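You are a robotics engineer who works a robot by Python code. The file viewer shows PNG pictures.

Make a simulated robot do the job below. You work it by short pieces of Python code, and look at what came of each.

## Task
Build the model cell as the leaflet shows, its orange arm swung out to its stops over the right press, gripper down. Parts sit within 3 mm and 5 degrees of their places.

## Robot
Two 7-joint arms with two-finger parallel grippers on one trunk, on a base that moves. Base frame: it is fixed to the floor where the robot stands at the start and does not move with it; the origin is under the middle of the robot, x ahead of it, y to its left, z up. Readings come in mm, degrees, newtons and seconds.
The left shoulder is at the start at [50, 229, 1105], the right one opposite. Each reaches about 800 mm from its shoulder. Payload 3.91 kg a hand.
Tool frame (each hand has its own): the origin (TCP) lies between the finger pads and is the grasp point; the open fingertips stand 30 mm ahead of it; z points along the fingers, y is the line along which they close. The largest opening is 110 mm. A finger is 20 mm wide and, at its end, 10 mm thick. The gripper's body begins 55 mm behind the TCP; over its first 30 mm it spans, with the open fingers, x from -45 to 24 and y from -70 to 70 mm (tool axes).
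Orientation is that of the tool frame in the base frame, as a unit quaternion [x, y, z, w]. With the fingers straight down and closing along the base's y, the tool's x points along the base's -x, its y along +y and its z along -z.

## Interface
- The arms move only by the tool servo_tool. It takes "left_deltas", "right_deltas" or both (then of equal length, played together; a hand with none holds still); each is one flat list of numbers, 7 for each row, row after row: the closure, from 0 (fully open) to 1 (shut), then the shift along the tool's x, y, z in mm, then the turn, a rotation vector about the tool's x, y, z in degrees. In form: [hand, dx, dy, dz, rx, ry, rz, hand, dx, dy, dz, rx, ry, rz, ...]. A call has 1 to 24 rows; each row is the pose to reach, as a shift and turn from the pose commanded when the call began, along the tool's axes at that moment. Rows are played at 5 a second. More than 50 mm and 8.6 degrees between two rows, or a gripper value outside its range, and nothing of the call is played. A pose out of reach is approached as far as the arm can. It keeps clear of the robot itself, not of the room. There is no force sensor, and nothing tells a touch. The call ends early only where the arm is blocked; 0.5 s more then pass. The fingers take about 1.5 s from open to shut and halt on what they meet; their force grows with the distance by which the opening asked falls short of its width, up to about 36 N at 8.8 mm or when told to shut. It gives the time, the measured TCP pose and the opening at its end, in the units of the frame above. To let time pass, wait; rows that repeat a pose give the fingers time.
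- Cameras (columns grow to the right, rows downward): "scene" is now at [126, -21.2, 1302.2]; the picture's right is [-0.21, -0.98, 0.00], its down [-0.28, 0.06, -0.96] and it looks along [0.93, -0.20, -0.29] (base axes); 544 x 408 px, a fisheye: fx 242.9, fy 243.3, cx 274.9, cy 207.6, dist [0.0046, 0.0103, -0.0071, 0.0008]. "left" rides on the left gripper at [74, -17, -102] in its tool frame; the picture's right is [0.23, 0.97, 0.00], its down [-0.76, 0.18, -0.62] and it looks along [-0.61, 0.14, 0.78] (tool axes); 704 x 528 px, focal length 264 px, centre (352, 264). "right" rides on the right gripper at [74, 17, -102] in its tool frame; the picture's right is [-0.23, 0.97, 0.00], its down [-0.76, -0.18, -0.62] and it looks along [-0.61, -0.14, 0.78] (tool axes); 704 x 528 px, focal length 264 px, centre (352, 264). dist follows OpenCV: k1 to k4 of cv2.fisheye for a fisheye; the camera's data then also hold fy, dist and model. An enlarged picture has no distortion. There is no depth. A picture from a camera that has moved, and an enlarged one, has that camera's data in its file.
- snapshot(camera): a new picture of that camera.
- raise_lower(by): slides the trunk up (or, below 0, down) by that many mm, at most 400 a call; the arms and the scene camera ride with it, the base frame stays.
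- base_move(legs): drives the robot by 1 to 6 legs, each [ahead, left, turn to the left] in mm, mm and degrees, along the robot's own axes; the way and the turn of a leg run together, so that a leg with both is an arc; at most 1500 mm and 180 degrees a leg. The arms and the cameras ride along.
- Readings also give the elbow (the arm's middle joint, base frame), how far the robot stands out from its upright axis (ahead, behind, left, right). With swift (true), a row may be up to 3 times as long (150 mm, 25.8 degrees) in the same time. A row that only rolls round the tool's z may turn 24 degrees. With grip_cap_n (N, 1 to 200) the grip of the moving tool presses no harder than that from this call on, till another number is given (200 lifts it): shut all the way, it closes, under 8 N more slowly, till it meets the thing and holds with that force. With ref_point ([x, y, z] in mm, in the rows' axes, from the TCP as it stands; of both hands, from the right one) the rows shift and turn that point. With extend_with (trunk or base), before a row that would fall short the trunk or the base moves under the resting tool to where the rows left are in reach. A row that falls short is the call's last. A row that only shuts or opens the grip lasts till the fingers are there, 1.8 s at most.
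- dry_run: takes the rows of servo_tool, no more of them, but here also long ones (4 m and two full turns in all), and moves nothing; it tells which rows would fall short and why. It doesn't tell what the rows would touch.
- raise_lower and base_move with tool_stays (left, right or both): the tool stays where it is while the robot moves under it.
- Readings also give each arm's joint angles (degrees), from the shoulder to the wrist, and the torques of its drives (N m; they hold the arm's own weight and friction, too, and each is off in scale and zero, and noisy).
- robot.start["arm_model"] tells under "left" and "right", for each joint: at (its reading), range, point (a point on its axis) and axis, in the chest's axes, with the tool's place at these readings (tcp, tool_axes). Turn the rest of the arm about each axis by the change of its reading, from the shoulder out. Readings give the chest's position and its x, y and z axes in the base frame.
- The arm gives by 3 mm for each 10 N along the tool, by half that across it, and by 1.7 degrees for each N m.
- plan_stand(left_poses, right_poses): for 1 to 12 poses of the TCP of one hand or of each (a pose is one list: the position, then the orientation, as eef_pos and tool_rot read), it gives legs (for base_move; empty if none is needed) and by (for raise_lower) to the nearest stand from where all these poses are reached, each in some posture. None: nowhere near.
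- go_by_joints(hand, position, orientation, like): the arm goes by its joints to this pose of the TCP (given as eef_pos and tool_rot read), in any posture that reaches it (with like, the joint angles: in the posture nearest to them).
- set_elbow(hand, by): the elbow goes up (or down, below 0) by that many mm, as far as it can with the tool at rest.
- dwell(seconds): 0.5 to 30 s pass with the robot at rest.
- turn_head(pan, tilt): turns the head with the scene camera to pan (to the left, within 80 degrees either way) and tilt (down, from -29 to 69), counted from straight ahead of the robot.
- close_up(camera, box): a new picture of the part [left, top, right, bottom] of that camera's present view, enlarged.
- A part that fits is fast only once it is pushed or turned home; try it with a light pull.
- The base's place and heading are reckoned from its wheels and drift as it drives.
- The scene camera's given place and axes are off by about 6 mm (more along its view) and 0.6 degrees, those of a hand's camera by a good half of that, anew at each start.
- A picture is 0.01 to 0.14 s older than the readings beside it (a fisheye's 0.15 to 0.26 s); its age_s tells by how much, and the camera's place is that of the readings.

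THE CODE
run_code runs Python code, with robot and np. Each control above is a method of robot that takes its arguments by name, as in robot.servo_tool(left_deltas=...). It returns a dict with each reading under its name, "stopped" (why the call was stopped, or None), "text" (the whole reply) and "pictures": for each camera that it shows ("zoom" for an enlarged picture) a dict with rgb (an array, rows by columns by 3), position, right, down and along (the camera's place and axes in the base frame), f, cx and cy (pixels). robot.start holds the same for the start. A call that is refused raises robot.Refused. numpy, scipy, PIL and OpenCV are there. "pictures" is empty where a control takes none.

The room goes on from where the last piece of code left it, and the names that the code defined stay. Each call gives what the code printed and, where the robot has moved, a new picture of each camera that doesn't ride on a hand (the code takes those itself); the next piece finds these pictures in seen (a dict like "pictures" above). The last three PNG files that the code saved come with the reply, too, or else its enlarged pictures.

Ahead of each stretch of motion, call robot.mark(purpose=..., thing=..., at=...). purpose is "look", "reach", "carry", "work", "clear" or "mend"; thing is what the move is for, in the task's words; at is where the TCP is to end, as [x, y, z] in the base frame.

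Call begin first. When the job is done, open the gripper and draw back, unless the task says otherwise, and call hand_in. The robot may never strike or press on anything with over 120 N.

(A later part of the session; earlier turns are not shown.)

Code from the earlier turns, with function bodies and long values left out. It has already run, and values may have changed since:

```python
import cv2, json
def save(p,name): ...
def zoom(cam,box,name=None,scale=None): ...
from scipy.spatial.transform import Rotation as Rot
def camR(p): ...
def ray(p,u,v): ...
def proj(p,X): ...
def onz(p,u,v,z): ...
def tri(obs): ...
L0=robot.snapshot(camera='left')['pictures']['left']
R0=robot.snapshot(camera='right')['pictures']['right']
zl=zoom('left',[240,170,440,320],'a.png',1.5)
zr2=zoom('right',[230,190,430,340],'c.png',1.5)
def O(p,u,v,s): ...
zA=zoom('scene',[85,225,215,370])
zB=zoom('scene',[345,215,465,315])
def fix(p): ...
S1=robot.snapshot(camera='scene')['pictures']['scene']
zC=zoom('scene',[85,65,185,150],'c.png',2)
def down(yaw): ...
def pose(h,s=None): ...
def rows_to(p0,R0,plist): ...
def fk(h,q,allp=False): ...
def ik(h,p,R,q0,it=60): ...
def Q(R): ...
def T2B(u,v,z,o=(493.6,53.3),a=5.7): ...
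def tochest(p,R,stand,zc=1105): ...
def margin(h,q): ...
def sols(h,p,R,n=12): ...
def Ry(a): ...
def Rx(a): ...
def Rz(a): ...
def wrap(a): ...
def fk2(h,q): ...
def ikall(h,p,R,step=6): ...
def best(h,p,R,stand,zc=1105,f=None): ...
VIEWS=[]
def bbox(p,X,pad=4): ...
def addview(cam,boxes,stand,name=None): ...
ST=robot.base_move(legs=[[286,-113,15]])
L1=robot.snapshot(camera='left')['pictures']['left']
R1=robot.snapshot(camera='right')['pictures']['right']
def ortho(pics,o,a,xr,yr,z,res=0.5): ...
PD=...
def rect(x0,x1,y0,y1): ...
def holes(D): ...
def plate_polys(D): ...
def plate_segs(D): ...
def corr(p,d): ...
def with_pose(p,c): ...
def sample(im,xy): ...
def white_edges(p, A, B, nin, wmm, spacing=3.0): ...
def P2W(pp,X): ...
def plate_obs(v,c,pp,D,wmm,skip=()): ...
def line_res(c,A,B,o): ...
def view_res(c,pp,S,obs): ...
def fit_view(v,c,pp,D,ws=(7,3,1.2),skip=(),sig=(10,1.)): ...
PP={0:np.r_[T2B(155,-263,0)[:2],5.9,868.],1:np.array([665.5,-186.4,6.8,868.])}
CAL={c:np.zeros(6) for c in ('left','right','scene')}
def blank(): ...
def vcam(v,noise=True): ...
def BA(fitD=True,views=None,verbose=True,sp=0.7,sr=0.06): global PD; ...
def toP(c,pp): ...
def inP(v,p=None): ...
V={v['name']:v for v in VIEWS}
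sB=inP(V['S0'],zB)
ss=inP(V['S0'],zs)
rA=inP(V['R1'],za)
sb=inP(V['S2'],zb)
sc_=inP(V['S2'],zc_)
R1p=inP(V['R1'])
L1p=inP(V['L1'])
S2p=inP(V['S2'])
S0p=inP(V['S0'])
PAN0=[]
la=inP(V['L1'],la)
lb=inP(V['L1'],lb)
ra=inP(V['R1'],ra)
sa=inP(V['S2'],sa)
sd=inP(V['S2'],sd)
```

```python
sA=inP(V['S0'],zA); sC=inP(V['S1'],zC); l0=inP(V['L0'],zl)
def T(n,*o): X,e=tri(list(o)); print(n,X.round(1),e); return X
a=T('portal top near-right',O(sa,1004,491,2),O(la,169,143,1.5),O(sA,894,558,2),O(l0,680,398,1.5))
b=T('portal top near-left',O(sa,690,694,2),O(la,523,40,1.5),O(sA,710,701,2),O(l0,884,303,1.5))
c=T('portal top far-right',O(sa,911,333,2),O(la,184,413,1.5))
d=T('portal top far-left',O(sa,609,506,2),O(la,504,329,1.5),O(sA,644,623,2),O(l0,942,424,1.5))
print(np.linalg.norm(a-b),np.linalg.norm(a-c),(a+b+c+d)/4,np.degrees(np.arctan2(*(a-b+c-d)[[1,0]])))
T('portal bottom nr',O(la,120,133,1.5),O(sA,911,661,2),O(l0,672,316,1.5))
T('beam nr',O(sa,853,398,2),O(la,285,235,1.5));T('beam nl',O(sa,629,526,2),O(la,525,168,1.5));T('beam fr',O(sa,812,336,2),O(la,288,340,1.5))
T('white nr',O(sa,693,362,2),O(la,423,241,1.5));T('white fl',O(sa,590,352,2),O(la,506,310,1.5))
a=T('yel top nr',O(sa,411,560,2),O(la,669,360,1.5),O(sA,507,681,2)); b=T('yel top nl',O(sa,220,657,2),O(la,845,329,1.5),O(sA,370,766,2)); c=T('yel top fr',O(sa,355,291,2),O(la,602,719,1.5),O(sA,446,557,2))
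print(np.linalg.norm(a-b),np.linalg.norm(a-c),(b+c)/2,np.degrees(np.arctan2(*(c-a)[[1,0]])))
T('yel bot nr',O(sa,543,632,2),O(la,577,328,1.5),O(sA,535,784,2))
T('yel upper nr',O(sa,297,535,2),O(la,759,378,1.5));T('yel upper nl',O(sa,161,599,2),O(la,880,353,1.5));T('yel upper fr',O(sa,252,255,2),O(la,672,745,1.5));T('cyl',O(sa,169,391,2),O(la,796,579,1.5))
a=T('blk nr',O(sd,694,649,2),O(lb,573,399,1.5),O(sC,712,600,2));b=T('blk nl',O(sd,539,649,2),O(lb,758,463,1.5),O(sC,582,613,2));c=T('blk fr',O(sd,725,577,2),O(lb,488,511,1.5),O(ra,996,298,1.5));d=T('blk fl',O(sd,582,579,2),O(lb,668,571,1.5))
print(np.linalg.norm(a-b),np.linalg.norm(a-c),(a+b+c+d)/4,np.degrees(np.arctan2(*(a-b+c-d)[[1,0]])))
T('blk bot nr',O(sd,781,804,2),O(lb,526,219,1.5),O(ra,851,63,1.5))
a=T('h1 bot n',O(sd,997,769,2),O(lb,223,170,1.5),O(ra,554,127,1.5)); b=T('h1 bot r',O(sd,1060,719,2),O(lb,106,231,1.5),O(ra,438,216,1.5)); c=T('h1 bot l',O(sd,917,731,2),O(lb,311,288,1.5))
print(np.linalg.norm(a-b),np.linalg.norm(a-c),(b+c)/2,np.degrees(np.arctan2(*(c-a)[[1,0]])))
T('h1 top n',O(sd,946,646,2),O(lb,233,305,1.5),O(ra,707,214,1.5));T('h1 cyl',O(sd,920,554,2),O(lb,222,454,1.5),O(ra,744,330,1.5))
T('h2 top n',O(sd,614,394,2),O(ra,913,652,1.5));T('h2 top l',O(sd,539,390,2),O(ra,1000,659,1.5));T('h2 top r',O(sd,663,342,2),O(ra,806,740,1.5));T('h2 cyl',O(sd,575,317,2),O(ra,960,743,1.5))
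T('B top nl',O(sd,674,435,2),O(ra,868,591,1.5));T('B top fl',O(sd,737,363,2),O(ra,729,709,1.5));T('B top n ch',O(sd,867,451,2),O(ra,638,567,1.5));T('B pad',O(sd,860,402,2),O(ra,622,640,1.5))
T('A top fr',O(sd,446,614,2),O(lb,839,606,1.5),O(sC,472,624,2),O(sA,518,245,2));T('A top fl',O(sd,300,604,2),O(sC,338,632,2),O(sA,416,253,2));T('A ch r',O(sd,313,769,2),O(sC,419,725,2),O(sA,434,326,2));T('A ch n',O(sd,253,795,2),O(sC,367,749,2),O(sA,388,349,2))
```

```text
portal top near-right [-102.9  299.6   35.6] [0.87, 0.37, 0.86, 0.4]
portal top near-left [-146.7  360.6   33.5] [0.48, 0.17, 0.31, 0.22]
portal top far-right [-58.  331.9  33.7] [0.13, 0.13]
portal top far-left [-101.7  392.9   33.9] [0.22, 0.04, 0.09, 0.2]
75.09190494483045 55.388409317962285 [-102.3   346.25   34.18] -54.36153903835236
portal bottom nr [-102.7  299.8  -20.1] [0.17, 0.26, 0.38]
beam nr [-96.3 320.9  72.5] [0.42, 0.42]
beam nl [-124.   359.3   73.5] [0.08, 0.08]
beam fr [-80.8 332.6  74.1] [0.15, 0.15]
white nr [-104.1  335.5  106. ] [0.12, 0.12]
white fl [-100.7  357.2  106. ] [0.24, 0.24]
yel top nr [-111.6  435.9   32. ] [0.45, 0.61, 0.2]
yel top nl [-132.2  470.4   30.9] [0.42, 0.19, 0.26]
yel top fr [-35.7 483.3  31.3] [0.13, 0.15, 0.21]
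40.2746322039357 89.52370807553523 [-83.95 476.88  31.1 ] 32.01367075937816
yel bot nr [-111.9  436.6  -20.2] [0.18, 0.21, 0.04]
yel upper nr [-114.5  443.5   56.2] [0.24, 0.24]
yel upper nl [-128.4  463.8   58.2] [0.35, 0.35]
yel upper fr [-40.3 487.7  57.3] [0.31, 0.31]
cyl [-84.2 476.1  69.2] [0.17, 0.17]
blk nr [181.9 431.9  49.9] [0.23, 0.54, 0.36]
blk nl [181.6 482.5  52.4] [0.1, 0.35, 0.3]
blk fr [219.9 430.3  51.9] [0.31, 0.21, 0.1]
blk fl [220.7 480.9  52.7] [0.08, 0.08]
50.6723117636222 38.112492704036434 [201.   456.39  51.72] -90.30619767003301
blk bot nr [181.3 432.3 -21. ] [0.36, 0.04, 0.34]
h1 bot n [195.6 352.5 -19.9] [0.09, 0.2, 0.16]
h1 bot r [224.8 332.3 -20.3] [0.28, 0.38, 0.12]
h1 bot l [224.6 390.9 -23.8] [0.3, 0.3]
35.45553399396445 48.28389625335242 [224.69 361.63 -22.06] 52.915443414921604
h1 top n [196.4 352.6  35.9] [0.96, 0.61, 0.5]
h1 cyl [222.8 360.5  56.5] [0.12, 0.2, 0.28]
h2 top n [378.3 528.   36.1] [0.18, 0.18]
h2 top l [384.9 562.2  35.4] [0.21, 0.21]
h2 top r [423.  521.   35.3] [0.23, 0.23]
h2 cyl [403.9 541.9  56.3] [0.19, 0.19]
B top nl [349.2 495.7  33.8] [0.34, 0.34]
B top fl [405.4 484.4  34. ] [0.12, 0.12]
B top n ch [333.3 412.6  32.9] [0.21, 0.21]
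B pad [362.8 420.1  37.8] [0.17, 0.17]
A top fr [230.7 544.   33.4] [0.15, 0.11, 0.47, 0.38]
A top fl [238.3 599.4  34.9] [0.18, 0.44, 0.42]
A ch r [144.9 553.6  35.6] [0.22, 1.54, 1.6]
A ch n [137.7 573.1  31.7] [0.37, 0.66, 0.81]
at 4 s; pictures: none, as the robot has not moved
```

```python
from scipy.spatial.transform import Slerp
STAND=1
def W(p): return P2W(PP[STAND],p)
def WR(yaw,tilt=None):
    R=down(yaw)
    if tilt is not None: R=Rot.from_rotvec(np.array(tilt,float),degrees=True).as_matrix()@R
    return Rz(PP[STAND][2])@R
def toPp(p): return Rz(PP[STAND][2]).T@(np.array(p)-PP[STAND][[0,1,3]])
def G(w): return float(np.clip(1-w/110.,0,1))
def tool_from_cam(h,c):
    p0,R0_=pose(h,robot.start); c0=robot.start and (L0 if h=='left' else R0)
    return CAMT[h]
# nominal mounts, from pictures and the readings beside them
CAMT={}
for h,c0 in (('left',L0),('right',R0)):
    Rs=[];ts=[]
    for st,c in ((robot.start,c0),(ST,L1 if h=='left' else R1)):
        p_,R_=pose(h,st); Rs.append(R_.T@camR(c)); ts.append(R_.T@(c['position']-p_))
    CAMT[h]=(np.mean(ts,0),Rot.from_matrix(np.array(Rs)).mean().as_matrix()); print(h,ts,CAMT[h][1].round(4).tolist())
def tcp_of(h,cnom):
    t,Rc=CAMT[h]; R=camR(cnom)@Rc.T; return cnom['position']-R@t,Rot.from_matrix(R).as_matrix()
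CMD={h:[pose(h)[0],pose(h)[1],0.] for h in ('left','right')}
def path(start,wps,blend=35,vmax=44,wmax=7.8,acc=0.45,v0=0.22):
    # wps: (p,R,g[,speed]); rounded corners, eased ends
    Pn=[np.array(start[0],float)]+[np.array(w[0],float) for w in wps]; Rn=[start[1]]+[w[1] for w in wps]; Gn=[start[2]]+[w[2] for w in wps]
    sp=[w[3] if len(w)>3 else vmax for w in wps]; n=len(wps); sl=Slerp(np.arange(n+1),Rot.from_matrix(np.array(Rn)))
    Ls=[max(np.linalg.norm(Pn[i+1]-Pn[i]),1e-6) for i in range(n)]
    u=np.linspace(0,n,200*n+1); i=np.minimum(u.astype(int),n-1); f=u-i; A=np.array(Pn); Pd=A[i]+(A[i+1]-A[i])*f[:,None]
    bl=blend if hasattr(blend,'__len__') else [blend]*n
    for k in range(1,n):
        r=min(bl[k-1],Ls[k-1]*.5,Ls[k]*.5)
        if r<0.5: continue
        ua,ub=k-r/Ls[k-1],k+r/Ls[k]; m=(u>ua)&(u<ub); t=np.where(u[m]<k,(u[m]-ua)/(k-ua)*.5,.5+(u[m]-k)/(ub-k)*.5)[:,None]
        a=Pn[k]+(Pn[k-1]-Pn[k])*r/Ls[k-1]; b=Pn[k]+(Pn[k+1]-Pn[k])*r/Ls[k]; Pd[m]=(1-t)**2*a+2*t*(1-t)*Pn[k]+t**2*b
    Rd=sl(u); dp=np.linalg.norm(np.diff(Pd,axis=0),axis=1); da=np.degrees((Rd[:-1].inv()*Rd[1:]).magnitude())
    ds=np.maximum(np.maximum(dp/vmax,da/wmax),1e-7); v=np.minimum(1,np.array(sp,float)[i[:-1]]/vmax); v[0]=min(v[0],v0); v[-1]=min(v[-1],v0)
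    for k in range(1,len(v)): v[k]=min(v[k],np.sqrt(v[k-1]**2+2*acc*ds[k]))
    for k in range(len(v)-2,-1,-1): v[k]=min(v[k],np.sqrt(v[k+1]**2+2*acc*ds[k]))
    tt=np.r_[0,np.cumsum(ds/v)]; N=max(1,int(np.ceil(tt[-1]))); ts=np.linspace(0,tt[-1],N+1)[1:]; uu=np.clip(np.interp(ts,tt,u),0,n)
    return [(np.array([np.interp(x,u,Pd[:,j]) for j in range(3)]),sl(x).as_matrix(),float(np.interp(x,np.arange(n+1),Gn))) for x in uu]
def status(h):
    p,R=pose(h); e=p-CMD[h][0]; er=Rot.from_matrix(R@CMD[h][1].T).as_rotvec(degrees=True)
    print(h,'P',toPp(p).round(1),'err',e.round(1),er.round(2),'w',ST[h+'_width'],'q',np.array(ST[h+'_joint angles']).round(0),'chest z',ST['chest position'][2],'t',ST['clock'])
def play(quiet=False,**kw):
    global ST
    extra={k:kw.pop(k) for k in list(kw) if k not in ('left','right')}
    n=max(len(v) for v in kw.values()); kw={h:list(v)+[v[-1]]*(n-len(v)) for h,v in kw.items()}
    for i in range(0,n,24):
        a={h+'_deltas':rows_to(CMD[h][0],CMD[h][1],v[i:i+24]) for h,v in kw.items()}
        ST=robot.servo_tool(**a,**extra)
        for h,v in kw.items(): CMD[h]=list(v[i:i+24][-1])
        short='short' in ST['text']
        if ST['stopped'] or short:
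            print('STOPPED',ST['stopped'],'\n',ST['text']); raise RuntimeError('stopped')
    if not quiet:
        for h in kw: status(h)
def dry(h,rows,start=None):
    k=int(np.ceil(len(rows)/24)); rr=rows[::-1][::k][::-1]
    d=robot.dry_run(**{h+'_deltas':rows_to(CMD[h][0],CMD[h][1],rr)}); print('dry',h,len(rows),d['text']); return d
def go(h,wps,check=False,**kw):
    extra={k:kw.pop(k) for k in list(kw) if k in ('grip_cap_n','extend_with','quiet')}
    rows=path(CMD[h],wps,**kw)
    if check:
        d=robot.dry_run(**{h+'_deltas':rows_to(CMD[h][0],CMD[h][1],rows[::-1][::int(np.ceil(len(rows)/24))][::-1])})
        if 'would fall short' in d['text']: print(d['text']); raise RuntimeError('dry run short')
    play(**{h:rows},**extra)
lp=[(W([-90,370,215]),WR(-54.4),G(80))]
rows=path(CMD['left'],lp); dry('left',rows)
st=(ST['chest position'][0],ST['chest position'][1],15.68)
for nm,p in (('post1',[-116.5,-331,150]),('post1g',[-116.5,-331,74]),('post5',[-116.5,-507,74]),('h1',[131,240,90]),('h4',[131,-240,90]),('pan4',[101,-417,60])):
    pc,Rc=tochest(W(p),WR(-90),st); s=[x for x in ikall('right',pc,Rc) if x[2][5]>0 and -130<=x[1]<=-80]
    print(nm); [print('   ',round(x[0]),x[1],x[2].round(0),x[3].round(0)) for x in s[::2]]
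```

```text
left [array([  74.3 ,  -17.91, -104.16]), array([  74.26,  -16.4 , -102.5 ])] [[0.2277, -0.7612, -0.6072], [0.9737, 0.1781, 0.1418], [0.0002, -0.6236, 0.7818]]
right [array([  76.6,   17.3, -100.7]), array([  74.92,   17.27, -102.1 ])] [[-0.2271, -0.7606, -0.6082], [0.9739, -0.1766, -0.1428], [0.0012, -0.6247, 0.7809]]
dry left 10 every row is in reach
post1
    2 -120 [ 45. 145. -57. 122. -58.  74. -97.] [-115. -422.  179.]
    8 -108 [ 56. 139. -58. 122. -65.  84. -92.] [-129. -445.  133.]
    13 -96 [ 69. 134. -60. 122. -70.  94. -88.] [-134. -465.   83.]
    11 -84 [ 83. 129. -65. 122. -75. 104. -84.] [-127. -482.   32.]
post1g
    7 -126 [ 42. 140. -68. 126. -67.  61. -93.] [ -95. -444.  171.]
    11 -114 [ 56. 136. -71. 126. -74.  71. -89.] [-119. -458.  124.]
    14 -102 [ 70. 133. -76. 126. -79.  82. -87.] [-133. -470.   72.]
    16 -90 [ 86. 131. -81. 126. -85.  93. -85.] [-136. -477.   17.]
post5
    20 -126 [  43.  127.  -75.   86.  -60.   69. -124.] [ -63. -487.  131.]
    22 -114 [  56.  125.  -77.   86.  -70.   77. -120.] [ -82. -493.   96.]
    23 -102 [  70.  124.  -79.   86.  -79.   85. -118.] [ -94. -498.   57.]
    22 -90 [  85.  122.  -83.   86.  -87.   93. -117.] [ -98. -502.   17.]
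h1
    27 -126 [ 116.    4. -119.   76.  -57.   73.  -21.] [ 334. -236.  125.]
    30 -114 [ 109.    7. -109.   76.  -68.   80.  -18.] [ 345. -250.   94.]
    28 -102 [102.   9. -98.  76. -77.  87. -15.] [ 353. -258.   60.]
    21 -90 [ 94.   9. -87.  76. -87.  94. -14.] [ 358. -260.   25.]
h4
    24 -126 [-24. 123.   6.  95. -60.  69. -73.] [ 137. -488.  148.]
    32 -114 [-27. 115.  17.  95. -69.  77. -69.] [ 128. -509.  110.]
    3 -102 [ 142.   73. -144.   95.  -77.   85.  -67.] [ 125. -523.   69.]
    18 -96 [ 130.   76. -129.   95.  -81.   90.  -66.] [ 125. -527.   47.]
    21 -90 [ 112.   79. -107.   95.  -85.   94.  -65.] [ 126. -529.   25.]
pan4
    34 -126 [ -16.  113.  -12.   73.  -59.   71. -103.] [ 102. -516.  106.]
    37 -114 [-13. 106.  -5.  73. -69.  78. -99.] [  89. -528.   77.]
    31 -102 [-14.  99.   5.  73. -79.  84. -97.] [  81. -535.   44.]
    13 -90 [ 135.   88. -134.   73.  -89.   92.  -97.] [  79. -538.   10.]
    20 -84 [ 46.  87. -40.  73. -94.  95. -97.] [  80. -538.   -8.]
at 4 s; pictures: scene
```

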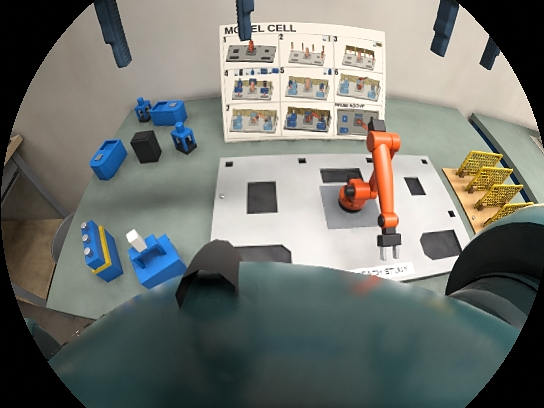

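```python
for a,b,c in ((L0,R0,S1),(L1,R1,V['S2']['full'])):
    print(np.linalg.norm(a['position']-b['position']).round(2),np.linalg.norm(a['position']-c['position']).round(2),np.linalg.norm(b['position']-c['position']).round(2),a['position'][2],b['position'][2],c['position'][2],Rot.from_matrix(camR(a).T@camR(b)).as_rotvec(degrees=True))
robot.mark(purpose='clear',thing='left hand out of the fence work',at=W([-90,370,215]).tolist())
go('left',lp)
print(ST['pictures'].keys())
L2=robot.snapshot(camera='left')['pictures']['left']; save(L2,'a.png')
print(L2['position'],CMD['left'][0]+CMD['left'][1]@[74,-17,-102])
```

```text
325.17 187.39 350.22 1307.8 1303.6 1242.3 [ -0.11 -16.42  20.55]
326.05 186.36 350.35 1306.0 1303.5 1242.2 [ -0.02 -16.32  20.44]
left P [-89.  369.8 217.2] err [ 1.  -0.1  2.2] [-0.15 -0.06 -0.09] w 79.7 q [ 112.   50.  -75.  127.  -58.  105. -160.] chest z 1105.6 t 6.6
dict_keys([])
[ 470.2  216.3 1190.5] [ 469.46  214.96 1190.65]
at 7 s; pictures: scene, a.png
```

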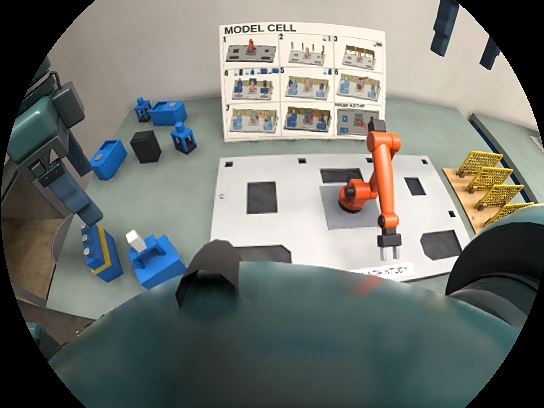

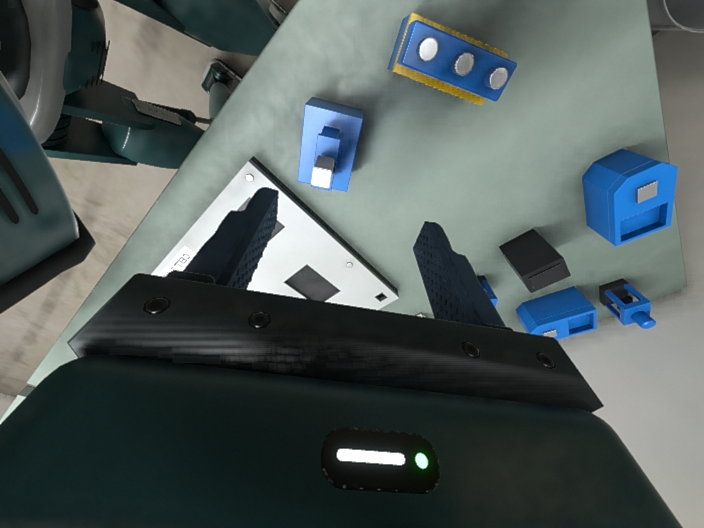

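```python
def autotiles(cam,full,names,pp,maxn=5,minw=118):
    c=corr(full,CAL[cam]); Pl=plate_polys(PD); H,Wd=full['rgb'].shape[:2]; out=[]
    for n in names:
        X=P2W(pp,[list(p)+[0] for p in Pl[n]])
        if (((X-c['position'])@c['along'])<30).any(): continue
        b=np.array(bbox(c,X,8)); ce=(b[:2]+b[2:])/2
        if not(0<ce[0]<Wd and 0<ce[1]<H): continue
        w=max(b[2]-b[0],(b[3]-b[1])*Wd/H,minw); hh=w*H/Wd
        x0=np.clip(ce[0]-w/2,0,Wd-w); y0=np.clip(ce[1]-hh/2,0,H-hh); bb=[x0,y0,x0+w,y0+hh]
        if any(o[0]<=b[0] and o[1]<=b[1] and o[2]>=b[2] and o[3]>=b[3] for o in out): continue
        out.append(bb)
    return out[:maxn]
def look(cam,names,name,skip=(),boxes=(),ws=(4,2,1.0),minw=118):
    full=robot.snapshot(camera=cam)['pictures'][cam]
    bx=autotiles(cam,full,names,PP[STAND],minw=minw)+list(boxes)
    v=dict(cam=cam,stand=STAND,full=full,tiles=[zoom(cam,b) for b in bx],name=name,st=ST,cmd=[np.array(x) for x in CMD.get(cam,[0])])
    d,obs,r=fit_view(v,vcam(v),PP[STAND],PD,ws=ws,skip=skip,sig=(1.5,.12)); v['obs']=obs; v['dn']=d
    print(name,'dn',d,len(r),np.median(np.abs(r)).round(2) if len(r) else None,sorted(set(k[0] for k in obs)))
    VIEWS.append(v); V[name]=v; return v
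v=look('left',['portal','h1'],'L2',boxes=[[200,145,320,235]],skip=('pl','pr','back','cab','h2','h3','h4','h5'))
lc=zoom('left',[570,135,704,250]); lc=inP(v,lc); ld=zoom('left',[490,220,670,350]); ld=inP(v,ld); le=zoom('left',[270,85,400,200]); le=inP(v,le); lf=zoom('left',[380,5,525,115]); lf=inP(v,lf)
rp=[(W([-116.5,-331,150]),WR(-90),G(42))]
rows=path(CMD['right'],rp); dry('right',rows)
rows=path(CMD['right'],rp+[(W([-116.5,-331,74]),WR(-90),G(42)),(W([-116.5,-331,215]),WR(-90),G(42)),(W([131,-150,230]),WR(-90),G(42)),(W([131,240,230]),WR(-90),G(42)),(W([131,240,70]),WR(-90),G(42))]); dry('right',rows)
blank()
```

```text
L2 dn [ 0.07  2.24 -1.66 -0.02 -0.09 -0.06] 52 0.05 ['h1', 'out', 'portal']
dry right 15 every row is in reach
dry right 38 right hand would fall short: row 16, 17, 18, 19 (row 16: joint 2 at its end (1 is at the shoulder); short by 78.0 mm and 0.0 degrees; another posture of the arm reaches the last pose; with extend_with the robot looks for a place from which the rows are in reach)
at 7 s; pictures: scene
```

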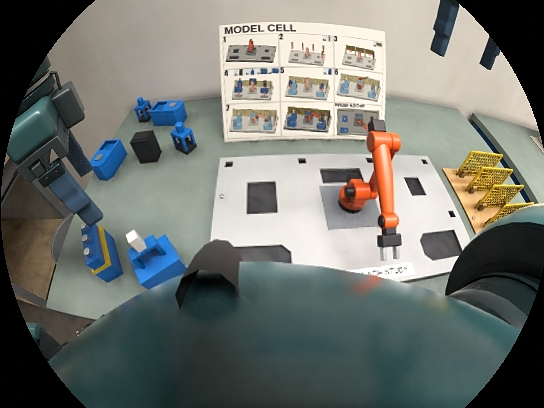

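```python
pc,Rc=tochest(W([-116.5,-331,175]),WR(-90),st,1205); s=[x for x in ikall('right',pc,Rc) if x[2][5]>0 and -130<=x[1]<=-70]
for x in s: print(round(x[0]),x[1],x[2].round(0),x[3].round(0))
q1=min(s,key=lambda x:abs(x[2][0]-92))[2]; q0=np.array(ST['right_joint angles'])
for t in np.linspace(0,1,9):
    p,R,E,Wr=fk2('right',q0+(q1-q0)*t); print(toPp(Rz(st[2])@p+[st[0],st[1],1205]).round(0),np.degrees(np.arccos(-R[2,2])).round(0))
```

```text
7 -126 [ 42. 140. -68. 126. -67.  61. -93.] [ -95. -444.  171.]
9 -120 [ 49. 138. -69. 126. -70.  66. -91.] [-108. -451.  148.]
11 -114 [ 56. 136. -71. 126. -73.  71. -89.] [-119. -458.  124.]
13 -108 [ 63. 134. -73. 126. -76.  77. -88.] [-127. -464.   99.]
14 -102 [ 70. 133. -75. 126. -79.  82. -87.] [-133. -469.   72.]
15 -96 [ 78. 132. -78. 126. -82.  87. -86.] [-136. -474.   45.]
16 -90 [ 85. 131. -81. 126. -84.  93. -85.] [-136. -477.   18.]
17 -84 [ 94. 130. -84. 126. -87.  98. -85.] [-134. -479.   -9.]
12 -78 [102. 130. -88. 126. -89. 103. -85.] [-129. -480.  -36.]
6 -72 [110. 130. -91. 126. -92. 109. -85.] [-121. -481.  -63.]
[  35. -122.  428.] 0.0
[  22. -177.  422.] 6.0
[  -0. -231.  410.] 10.0
[ -28. -280.  390.] 11.0
[ -57. -318.  360.] 11.0
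[ -84. -344.  320.] 10.0
[-105. -355.  273.] 7.0
[-116. -350.  223.] 4.0
[-116. -331.  175.] 0.0
at 7 s; pictures: none, as the robot has not moved
```

```python
tgt=W([-116.5,-331,175]); Rt=WR(-90)
robot.mark(purpose='reach',thing='first fence post',at=W([-116.5,-331,74]).tolist())
ST=robot.raise_lower(by=100); print(ST['stopped'],ST['chest position'])
for h in CMD: CMD[h][0]=CMD[h][0]+[0,0,100]
look('right',['h5','cab','h4','h3','back','portal','h1'],'R2')
look('left',['portal','h1','pl'],'L3')
ST=robot.go_by_joints(hand='right',position=tgt.tolist(),orientation=Q(Rt),like=q1.tolist()); print(ST['stopped'])
CMD['right']=[tgt,Rt,0.]; status('right'); status('left')
R3=robot.snapshot(camera='right')['pictures']['right']; save(R3,'a.png')
```

```text
None [292.7, -71.8, 1205.1]
R2 dn [-0.24 -1.74 -0.16 -0.   -0.01 -0.04] 408 0.08 ['back', 'cab', 'h2', 'h3', 'h4', 'h5', 'out', 'pr']
L3 dn [-1.41  2.76  0.71  0.07 -0.06 -0.09] 247 0.08 ['back', 'h1', 'h2', 'out', 'pl', 'portal']
None
right P [-115.9 -331.8  174.3] err [ 0.7 -0.7 -0.7] [ 0.31  0.18 -0.04] w 110.2 q [ 92. 130. -83. 126. -86.  98. -85.] chest z 1203.3 t 12.2
left P [-89.9 370.1 316.2] err [0.1 0.1 1.2] [-0.15 -0.06 -0.09] w 79.7 q [ 113.   50.  -75.  126.  -58.  105. -160.] chest z 1203.3 t 12.2
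at 12 s; pictures: scene, a.png
```

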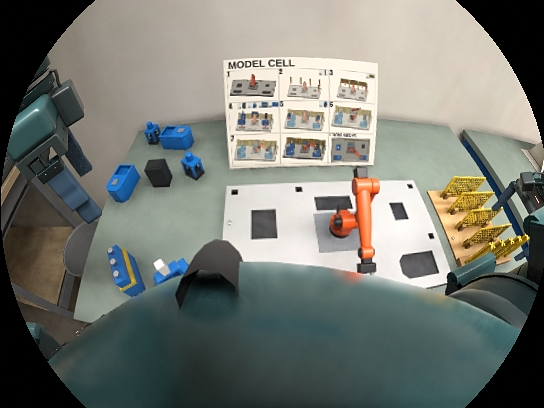

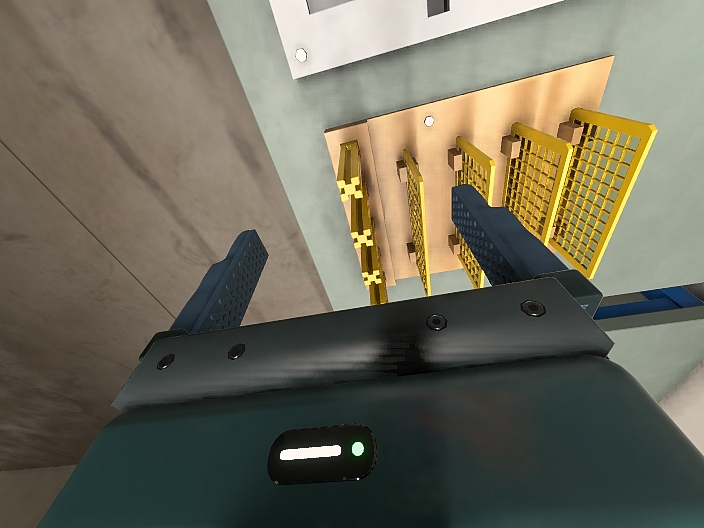

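```python
v=look('right',[],'R3',boxes=[[260,0,400,105],[380,0,520,105],[480,0,600,90]],ws=(5,2,1))
look('scene',['h1','h2','portal','back','cab','h4','h5','pr'],'S3',minw=80)
BA()
pz=zoom('right',[295,125,413,213],'a.png',1.5); pz=inP(V['R3'],pz)
pz2=zoom('right',[300,205,430,303],'b.png',1.5); pz2=inP(V['R3'],pz2)
```

```text
R3 dn [ 0.04 -0.59 -0.66  0.02  0.02 -0.02] 40 0.03 ['h5', 'out', 'pr']
S3 dn [-0.07  0.52  0.86  0.   -0.   -0.02] 472 0.07 ['back', 'cab', 'h1', 'h2', 'h4', 'h5', 'out', 'portal', 'pr']
left [ 0.23  1.4   1.5   0.29 -0.15  0.31] +- [0.73 0.95 1.   0.06 0.07 0.07]
right [-0.3   0.46 -1.03  0.19  0.1   0.14] +- [0.62 0.9  0.99 0.07 0.07 0.07]
scene [-1.87  0.99  4.17  0.38 -0.13  0.24] +- [0.75 0.89 0.94 0.04 0.06 0.06]
{0: array([ 670.8 , -191.44,    5.97,  871.75]), 1: array([ 665.17, -184.94,    6.6 ,  871.75])} [0.95 0.79 0.08 0.54 0.51 0.07 1.28]
{'hx': 153.32, 'hy': 261.73, 'hs': 16.47, 'hX': 131.51, 'hp': 159.85, 'a0': -1.99, 'a1': 75.03, 'a2': 141.32, 'a3': 198.4, 'b0': 64.99, 'b1': 106.05, 'b2': 45.53, 'c0': 25.04, 'c1': 78.09, 'c2': -190.39, 'c3': -149.29, 'p0': -125.74, 'p1': -66.76, 'p2': 124.35, 'p3': 225.35, 'pc': 14.31}
R1 [-0.15  0.35 -0.04 -0.02 -0.02  0.04] 0.05
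S2 [-0.38  0.29 -0.16  0.01 -0.02 -0.  ] 0.06
S0 [ 0.17 -0.42 -0.24 -0.01  0.01  0.  ] 0.12
L2 [-0.14  0.54 -0.93 -0.04 -0.01 -0.01] 0.11
R2 [-0.27 -0.52 -0.21  0.04 -0.02 -0.02] 0.05
L3 [-0.2   0.11  0.04  0.02 -0.01 -0.04] 0.09
R3 [ 0.31 -0.28  0.07  0.01  0.01  0.  ] 0.05
S3 [-0.07  0.17  0.38 -0.   -0.01  0.  ] 0.07
at 12 s; pictures: a.png, b.png
```

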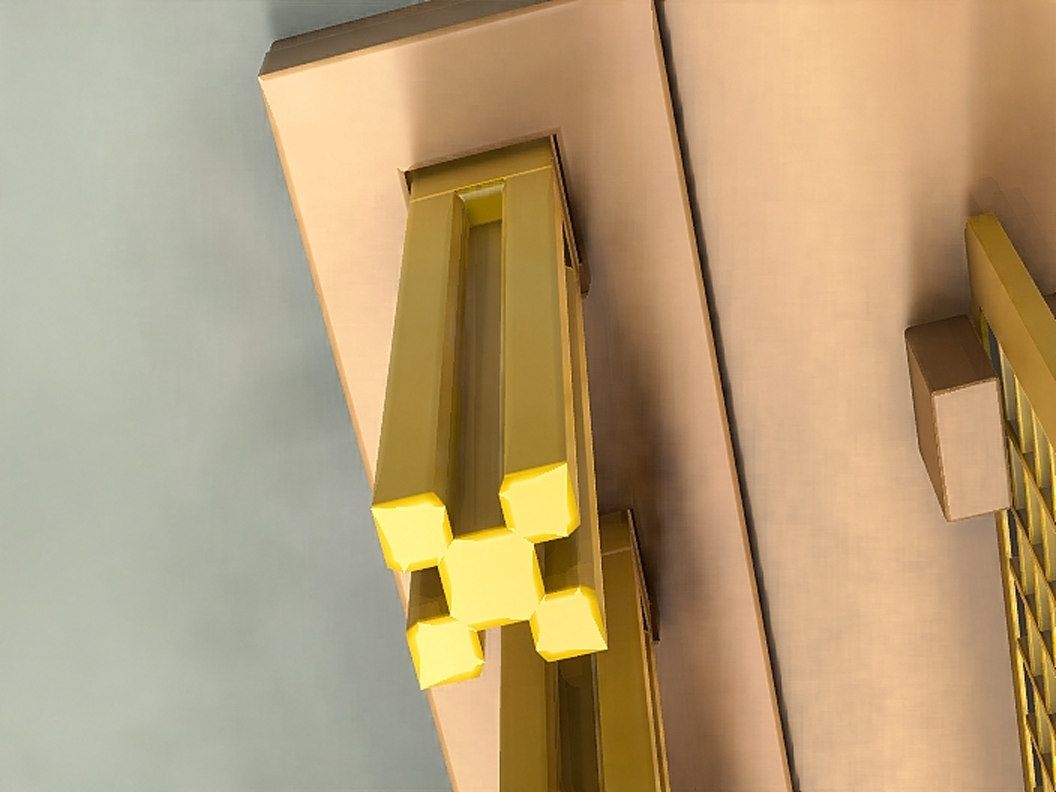

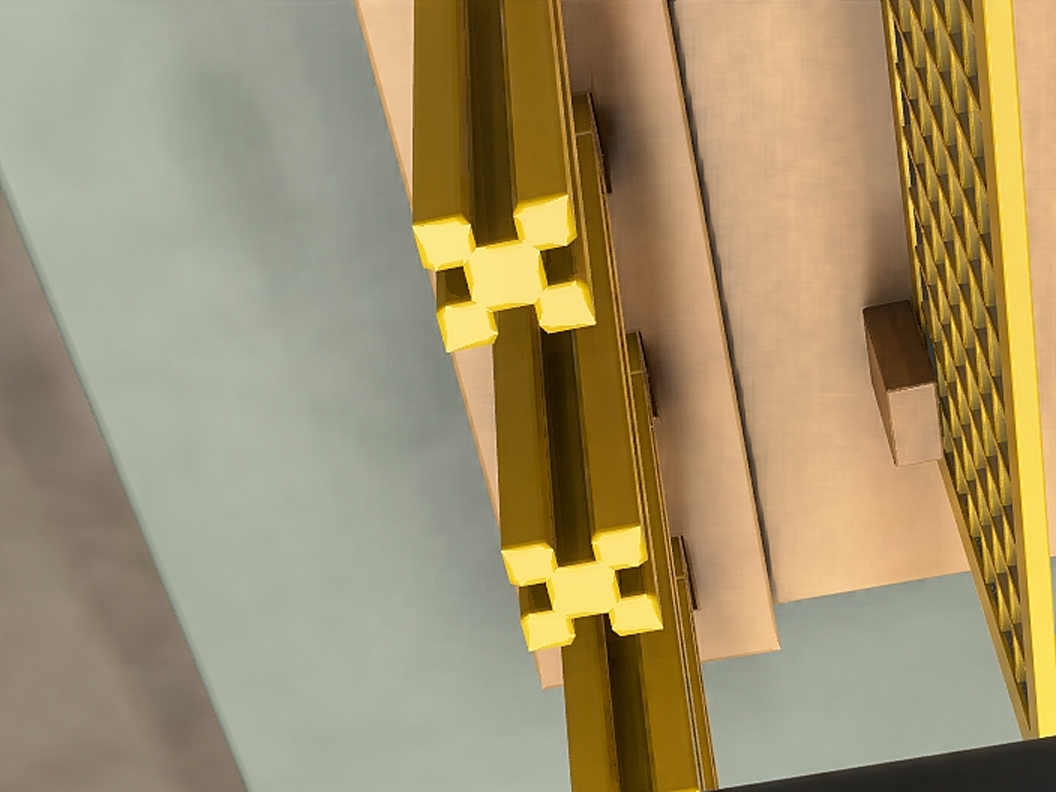

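```python
sB=inP(V['S0'],zB); r2=inP(V['R0'],zr2)
c=T('post1 top',O(sB,483,450,2),O(r2,251,596,1.5),O(pz,491,577,1.5)); T('post2 top',O(sB,554,433,2),O(r2,142,625,1.5),O(pz2,505,274,1.5)); T('post3 top',O(sB,623,417,2),O(pz2,583,589,1.5))
zt=c[2]
cs=np.array([onz(pz,u/1.5,v_/1.5,zt) for u,v_ in ((371,507),(567,462),(607,649),(421,690))]); print(cs,cs.mean(0),[np.linalg.norm(cs[i]-cs[i-1]).round(2) for i in range(4)])
print('slot',[onz(pz,u/1.5,v_/1.5,zt) for u,v_ in ((446,508),(499,492),(454,538),(505,526))])
T('rack corner',O(sB,370,620,2),O(r2,380,440,1.5)); rc=T('rack NL top',O(sB,446,678,2),O(r2,332,360,1.5),O(pz,258,76,1.5))
print('hole',[onz(pz,u/1.5,v_/1.5,rc[2]) for u,v_ in ((403,171),(556,132),(591,290))],'foot',[onz(pz,u/1.5,v_/1.5,rc[2]) for u,v_ in ((411,172),(550,137))])
print('collar line',[onz(pz,u/1.5,v_/1.5,z) for u,v_ in ((409,202),(553,167)) for z in (0,4,8)])
print('panel thick',[onz(pz2,u/1.5,v_/1.5,74) for u,v_ in ((996,300),(1026,300))])
```

```text
post1 top [-118.5 -331.9   95.4] [0.37, 0.34, 0.12]
post2 top [-118.4 -375.6   95.9] [0.51, 0.32, 0.21]
post3 top [-118.3 -418.9   96.5] [0.27, 0.27]
[[-126.6  -323.99   95.43]
 [-110.52 -324.     95.43]
 [-110.62 -340.12   95.43]
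 [-126.63 -340.16   95.43]] [-118.59 -332.07   95.43] [np.float64(16.16), np.float64(16.08), np.float64(16.12), np.float64(16.01)]
slot [array([-120.77, -325.44,   95.43]), array([-116.33, -325.13,   95.43]), array([-120.74, -327.99,   95.43]), array([-116.5 , -327.95,   95.43])]
rack corner [ -95.5 -310.2   -5.8] [0.25, 0.25]
rack NL top [-139.7 -309.2   -5.1] [1.04, 0.21, 0.98]
hole [array([-127.32, -323.07,   -5.07]), array([-109.54, -323.  ,   -5.07]), array([-109.25, -340.66,   -5.07])] foot [array([-126.46, -323.38,   -5.07]), array([-110.31, -323.36,   -5.07])]
collar line [array([-127.01, -325.23,    0.  ]), array([-126.62, -324.27,    4.  ]), array([-126.24, -323.31,    8.  ]), array([-110.48, -325.3 ,    0.  ]), array([-110.32, -324.34,    4.  ]), array([-110.17, -323.38,    8.  ])]
panel thick [array([ -66.11, -406.04,   74.  ]), array([ -62.72, -406.83,   74.  ])]
at 12 s; pictures: none, as the robot has not moved
```

```python
fa=zoom('right',[190,215,308,303]); fb=zoom('right',[425,175,543,263])
save(np.hstack([cv2.convertScaleAbs(fa['rgb'],alpha=1.8),cv2.convertScaleAbs(fb['rgb'],alpha=1.8)]),'a.png')
```

```text
at 12 s; pictures: a.png
```

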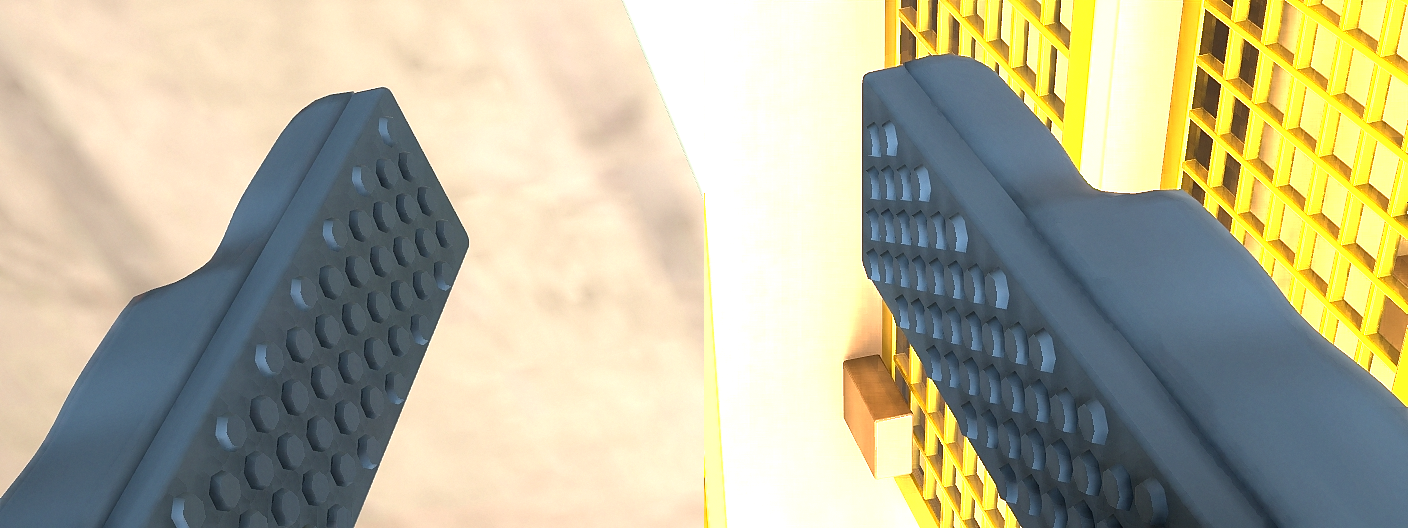

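```python
MT={'left':np.array([74.3,-17.,-102.3]),'right':np.array([74.3,17.,-102.3])}
def toolcam(h):
    Rc=CAMT[h][1]; return corr(dict(position=MT[h].copy(),right=Rc[:,0],down=Rc[:,1],along=Rc[:,2]),CAL[h])
def sympair(h,pa,ua,pb,ub,w):
    c=toolcam(h); o,d1=ray(with_pose(pa,c),*ua); o,d2=ray(with_pose(pb,c),*ub)
    s=np.linalg.lstsq(np.array([-d1,d2]).T,[0,w,0],rcond=None)[0]; A=o+s[0]*d1;B=o+s[1]*d2; return (A+B)/2,(B-A)
print(toolcam('right')['position'])
print(sympair('right',fa,(387,86),fb,(159,73),110.2)); print(sympair('right',fa,(470,243),fb,(159,272),110.2))
for v in VIEWS:
    if v['cam']!='scene' and v.get('st') is not None and v['name'] not in('L0','R0'):
        p_,R_=pose(v['cam'],v['st']); print(v['name'],R_.T@(v['full']['position']-p_),Rot.from_matrix((R_.T@camR(v['full']))@CAMT[v['cam']][1].T).as_rotvec(degrees=True))
```

```text
[  74.65   16.78 -103.4 ]
(array([10.46, -0.26, 28.22]), array([ -0.03, 110.2 ,  -0.02]))
(array([-9.08, -0.35, 28.04]), array([ -0.49, 110.2 ,  -0.31]))
L1 [  74.26  -16.4  -102.5 ] [ 0.06 -0.02  0.01]
R1 [  74.92   17.27 -102.1 ] [ 0.    0.02 -0.01]
L2 [ 74.9  -16.45 -99.78] [-0.05 -0.    0.01]
R2 [  72.42   17.3  -102.1 ] [-0.03  0.03  0.05]
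L3 [  73.49  -16.38 -101.08] [-0.05  0.06  0.03]
R3 [  74.72   16.03 -103.81] [-0.15 -0.   -0.01]
at 12 s; pictures: none, as the robot has not moved
```

```python
TCPOS={'right':np.array([73.95,17.08,-102.4]),'left':np.array([74.,-17.,-102.])}
def TC(h):
    c=toolcam(h); c['position']=TCPOS[h].copy(); return c
def truepose(v):   # TCP in the plate's frame, from a hand view
    c=inP(v); t=TC(v['cam']); R=camR(c)@camR(t).T; R=Rot.from_matrix(R).as_matrix(); return c['position']-R@t['position'],R
BIAS={h:(np.zeros(3),np.eye(3)) for h in ('left','right')}
def cmdP(h): return toPp(CMD[h][0]),Rz(PP[STAND][2]).T@CMD[h][1]
def setbias(v,show=True):
    h=v['cam']; p,R=truepose(v); pc,Rc=cmdP(h); BIAS[h]=(p-pc,R@Rc.T)
    if show: print('true',p,'bias',BIAS[h][0],Rot.from_matrix(BIAS[h][1]).as_rotvec(degrees=True))
def A(h,p,R,w,speed=None):
    if np.isscalar(R): R=down(R)
    o=(W(np.array(p,float)-BIAS[h][0]),Rz(PP[STAND][2])@BIAS[h][1].T@R,G(w))
    return o+((speed,) if speed else ())
setbias(V['R3'])
POSTS=[[-118.55,-332.0-43.85*k] for k in range(5)]
go('right',[A('right',POSTS[0]+[125],-90,40,22),A('right',POSTS[0]+[75],-90,36,20)])
v=look('right',[],'R4',boxes=[[200,0,360,120],[330,0,490,120]]); setbias(v)
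save(v['full'],'a.png')
```

```text
true [-116.83 -331.11  178.49] bias [0.03 0.37 1.58] [ 0.33 -0.02 -0.03]
right P [-119.1 -332.2   73.5] err [-0.6  0.1  0. ] [0.25 0.09 0.02] w 36.0 q [  92.  130. -105.  125.  -99.   80.  -85.] chest z 1204.1 t 13.9
R4 dn [ 1.22 -0.17  0.13 -0.01  0.07 -0.04] 13 0.03 ['out']
true [-119.7  -331.19   73.65] bias [-1.13  1.18  0.23] [0.35 0.1  0.  ]
at 14 s; pictures: scene, a.png
```

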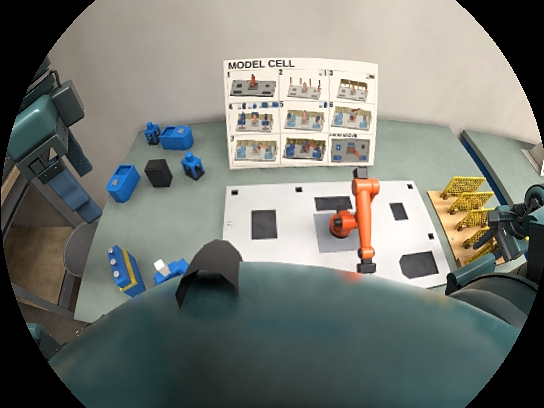

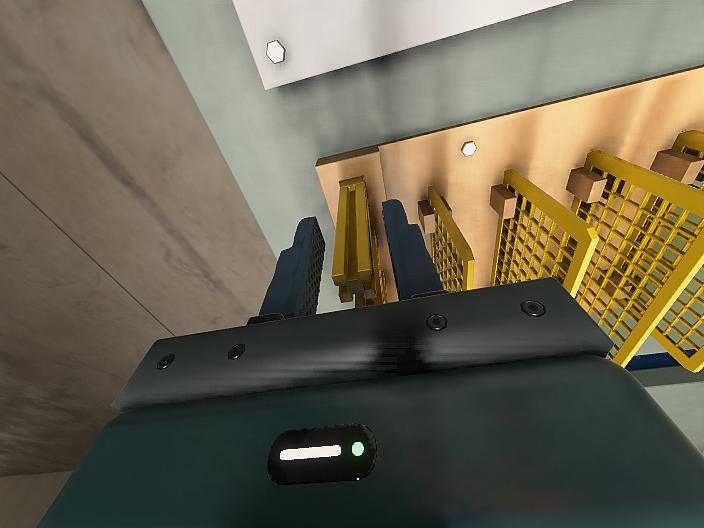

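```python
def inT(h,p): return with_pose(p,TC(h))
def box_segs(cx,cy,lx,ly,z0,z1,yaw=0):
    P=np.array([[x,y,0] for x,y in rect(-lx/2,lx/2,-ly/2,ly/2)])@Rz(yaw).T+[cx,cy,0]; return prism(P[:,:2],z0,z1)
def prism(poly,z0,z1):
    S=[];n=len(poly)
    for i in range(n):
        a,b=poly[i],poly[(i+1)%n]; S+=[[[*a,z0],[*b,z0]],[[*a,z1],[*b,z1]],[[*a,z0],[*a,z1]]]
    return np.array(S,float)
def draw(p,groups,scale=1.5,gain=1.0):
    im=cv2.resize(cv2.convertScaleAbs(p['rgb'],alpha=gain),None,fx=scale,fy=scale,interpolation=cv2.INTER_CUBIC)
    for S,col in groups:
        for s in S:
            if (((np.array(s)-p['position'])@p['along'])<5).any(): continue
            uv=(proj(p,s)*scale-.5)*16
            if np.abs(uv).max()<1e6: cv2.line(im,tuple(map(int,uv[0])),tuple(map(int,uv[1])),col,1,cv2.LINE_AA,4)
    return im
g1=inT('right',zoom('right',[255,160,455,310]))
save(draw(g1,[(box_segs(0,0,16,16,-21,80),(255,0,0))]),'a.png')
```

```text
at 14 s; pictures: a.png
```

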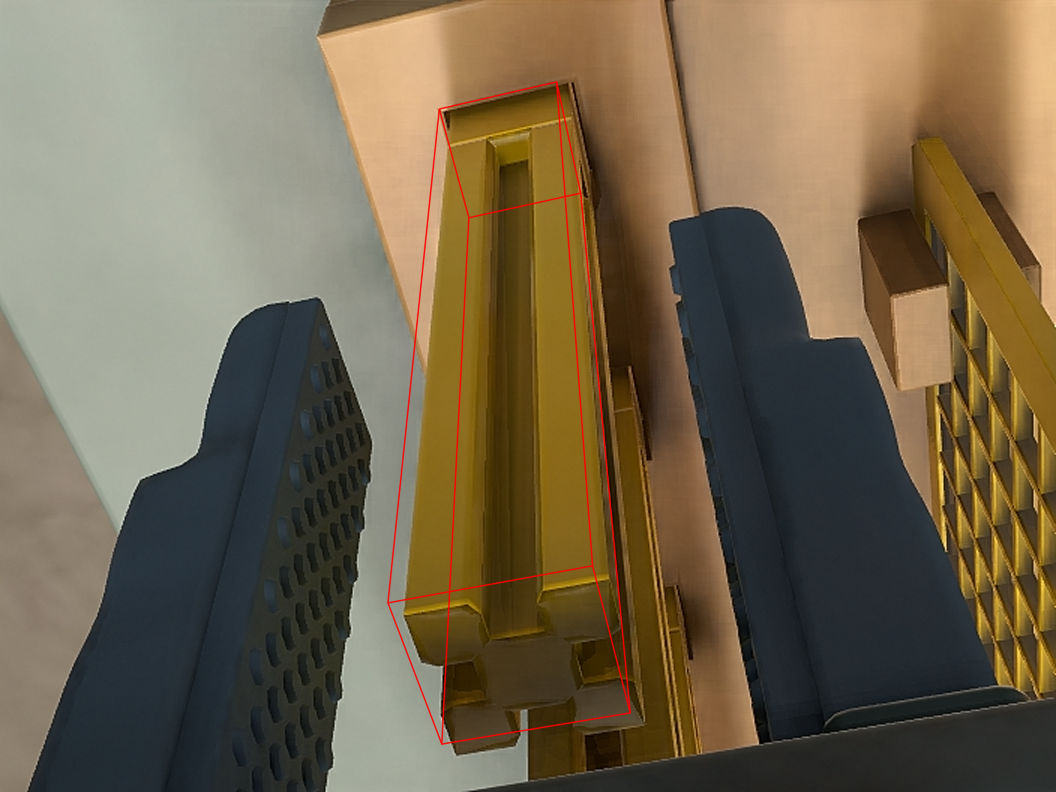

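```python
def grip(h,w,p=None,R=None,**kw):
    rows=[]
    if p is not None:
        a=A(h,p,R,0); rows.append((a[0],a[1],CMD[h][2])); rows.append((a[0],a[1],G(w)))
    else: rows.append((CMD[h][0],CMD[h][1],G(w)))
    play(**{h:rows},**kw)
grip('right',0,POSTS[0]+[75],-90)
g2=inT('right',zoom('right',[255,160,455,310]))
save(draw(g2,[(box_segs(0,0,16,16,-21,80),(255,0,0))]),'a.png')
HOLE=[np.array(x) for x in holes(PD)]
wps=[A('right',POSTS[0]+[100],-90,0,14),A('right',POSTS[0]+[205],-90,0),A('right',[131,-150,205],-90,0),A('right',[131,240,205],-90,0),A('right',list(HOLE[0])+[118],-90,0)]
rows=path(CMD['right'],wps,blend=[0,30,100,60]); dry('right',rows)
```

```text
right P [-119.7 -333.3   73.7] err [-2.2 -0.4 -1.1] [ 0.28 -0.27 -0.11] w 15.6 q [  92.  130. -105.  125.  -99.   79.  -85.] chest z 1204.1 t 14.8
dry right 23 every row is in reach
at 15 s; pictures: scene, a.png
```

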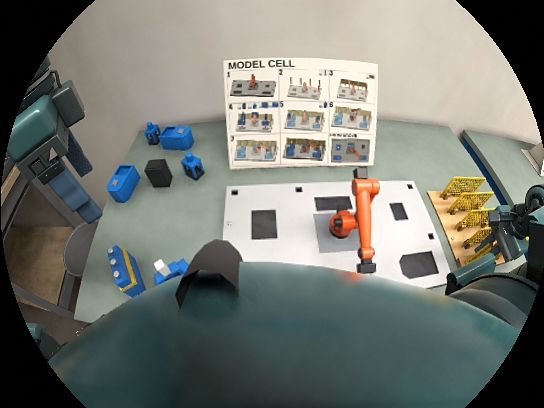

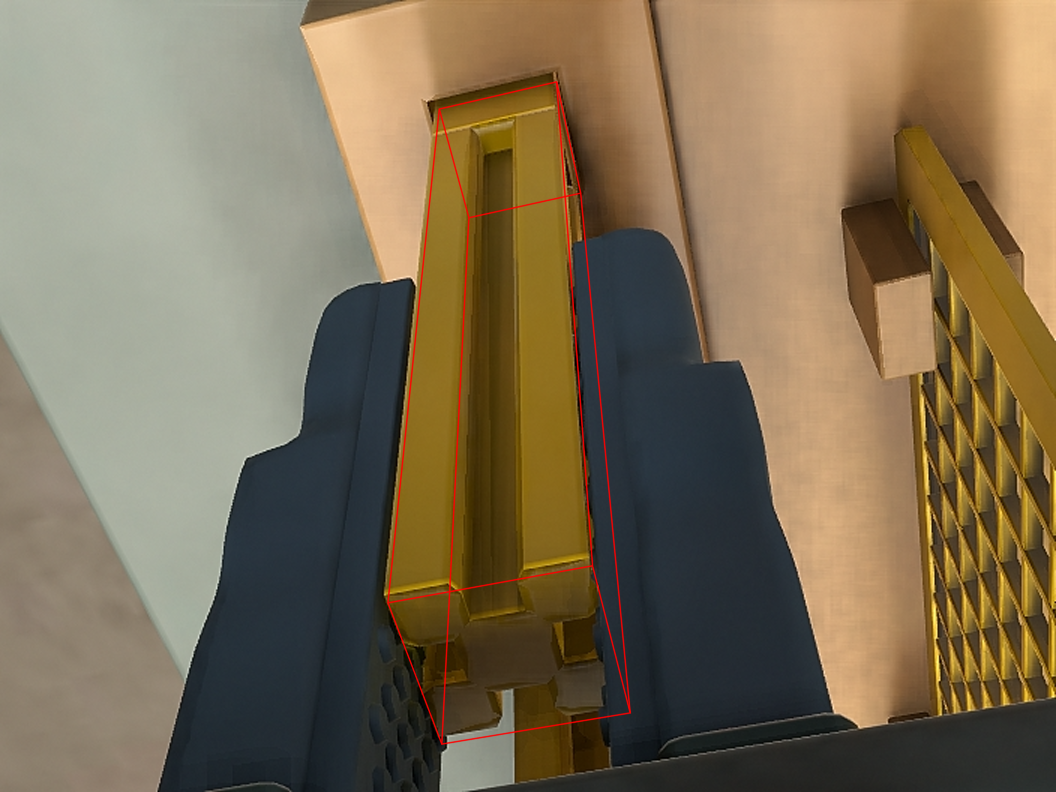

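```python
robot.mark(purpose='carry',thing='first fence post to the back left hole',at=W(list(HOLE[0])+[75]).tolist())
play(right=rows)
v=look('right',['h1','h2','portal','back'],'R5'); setbias(v)
g3=zoom('right',[285,130,425,235])
save(draw(inT('right',g3),[(box_segs(0,0,16,16,-21,90),(255,0,0))]),'a.png'); save(v['full'],'b.png')
sv=look('scene',['h1','h2','portal','back'],'S5',minw=70)
def zoomP(v,X,half,minw=0):
    c=inP(v); uv=proj(c,X)[0]; d=np.linalg.norm(np.array(X)-c['position']); 
    e=np.linalg.norm(proj(c,np.array(X)+c['right']*half)[0]-uv); H,Wd=v['full']['rgb'].shape[:2]
    e=max(e,minw/2); ey=e if v['cam']=='scene' else e*H/Wd
    x0=np.clip(uv[0]-e,0,Wd-2*e); y0=np.clip(uv[1]-ey,0,H-2*ey)
    return inP(v,zoom(v['cam'],[x0,y0,x0+2*e,y0+2*ey]))
s5=zoomP(sv,list(HOLE[0])+[25],45); save(draw(s5,[],1.5),'c.png')
```

```text
right P [132.8 238.2 114.2] err [ 0.2 -0.4 -3.6] [ 0.19 -0.03  0.06] w 15.6 q [ 83.  10. -85.  76. -98.  92. -15.] chest z 1206.1 t 19.8
R5 dn [ 1.11 -0.63  0.72 -0.25 -0.23 -0.05] 56 0.06 ['h1', 'out', 'portal']
true [132.14 239.3  115.74] bias [-0.49  0.7  -2.03] [ 0.1   0.14 -0.  ]
S5 dn [-0.44 -0.66  0.72 -0.07  0.02  0.01] 282 0.12 ['back', 'h1', 'h2', 'out', 'portal']
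at 20 s; pictures: scene, a.png, b.png, c.png
```

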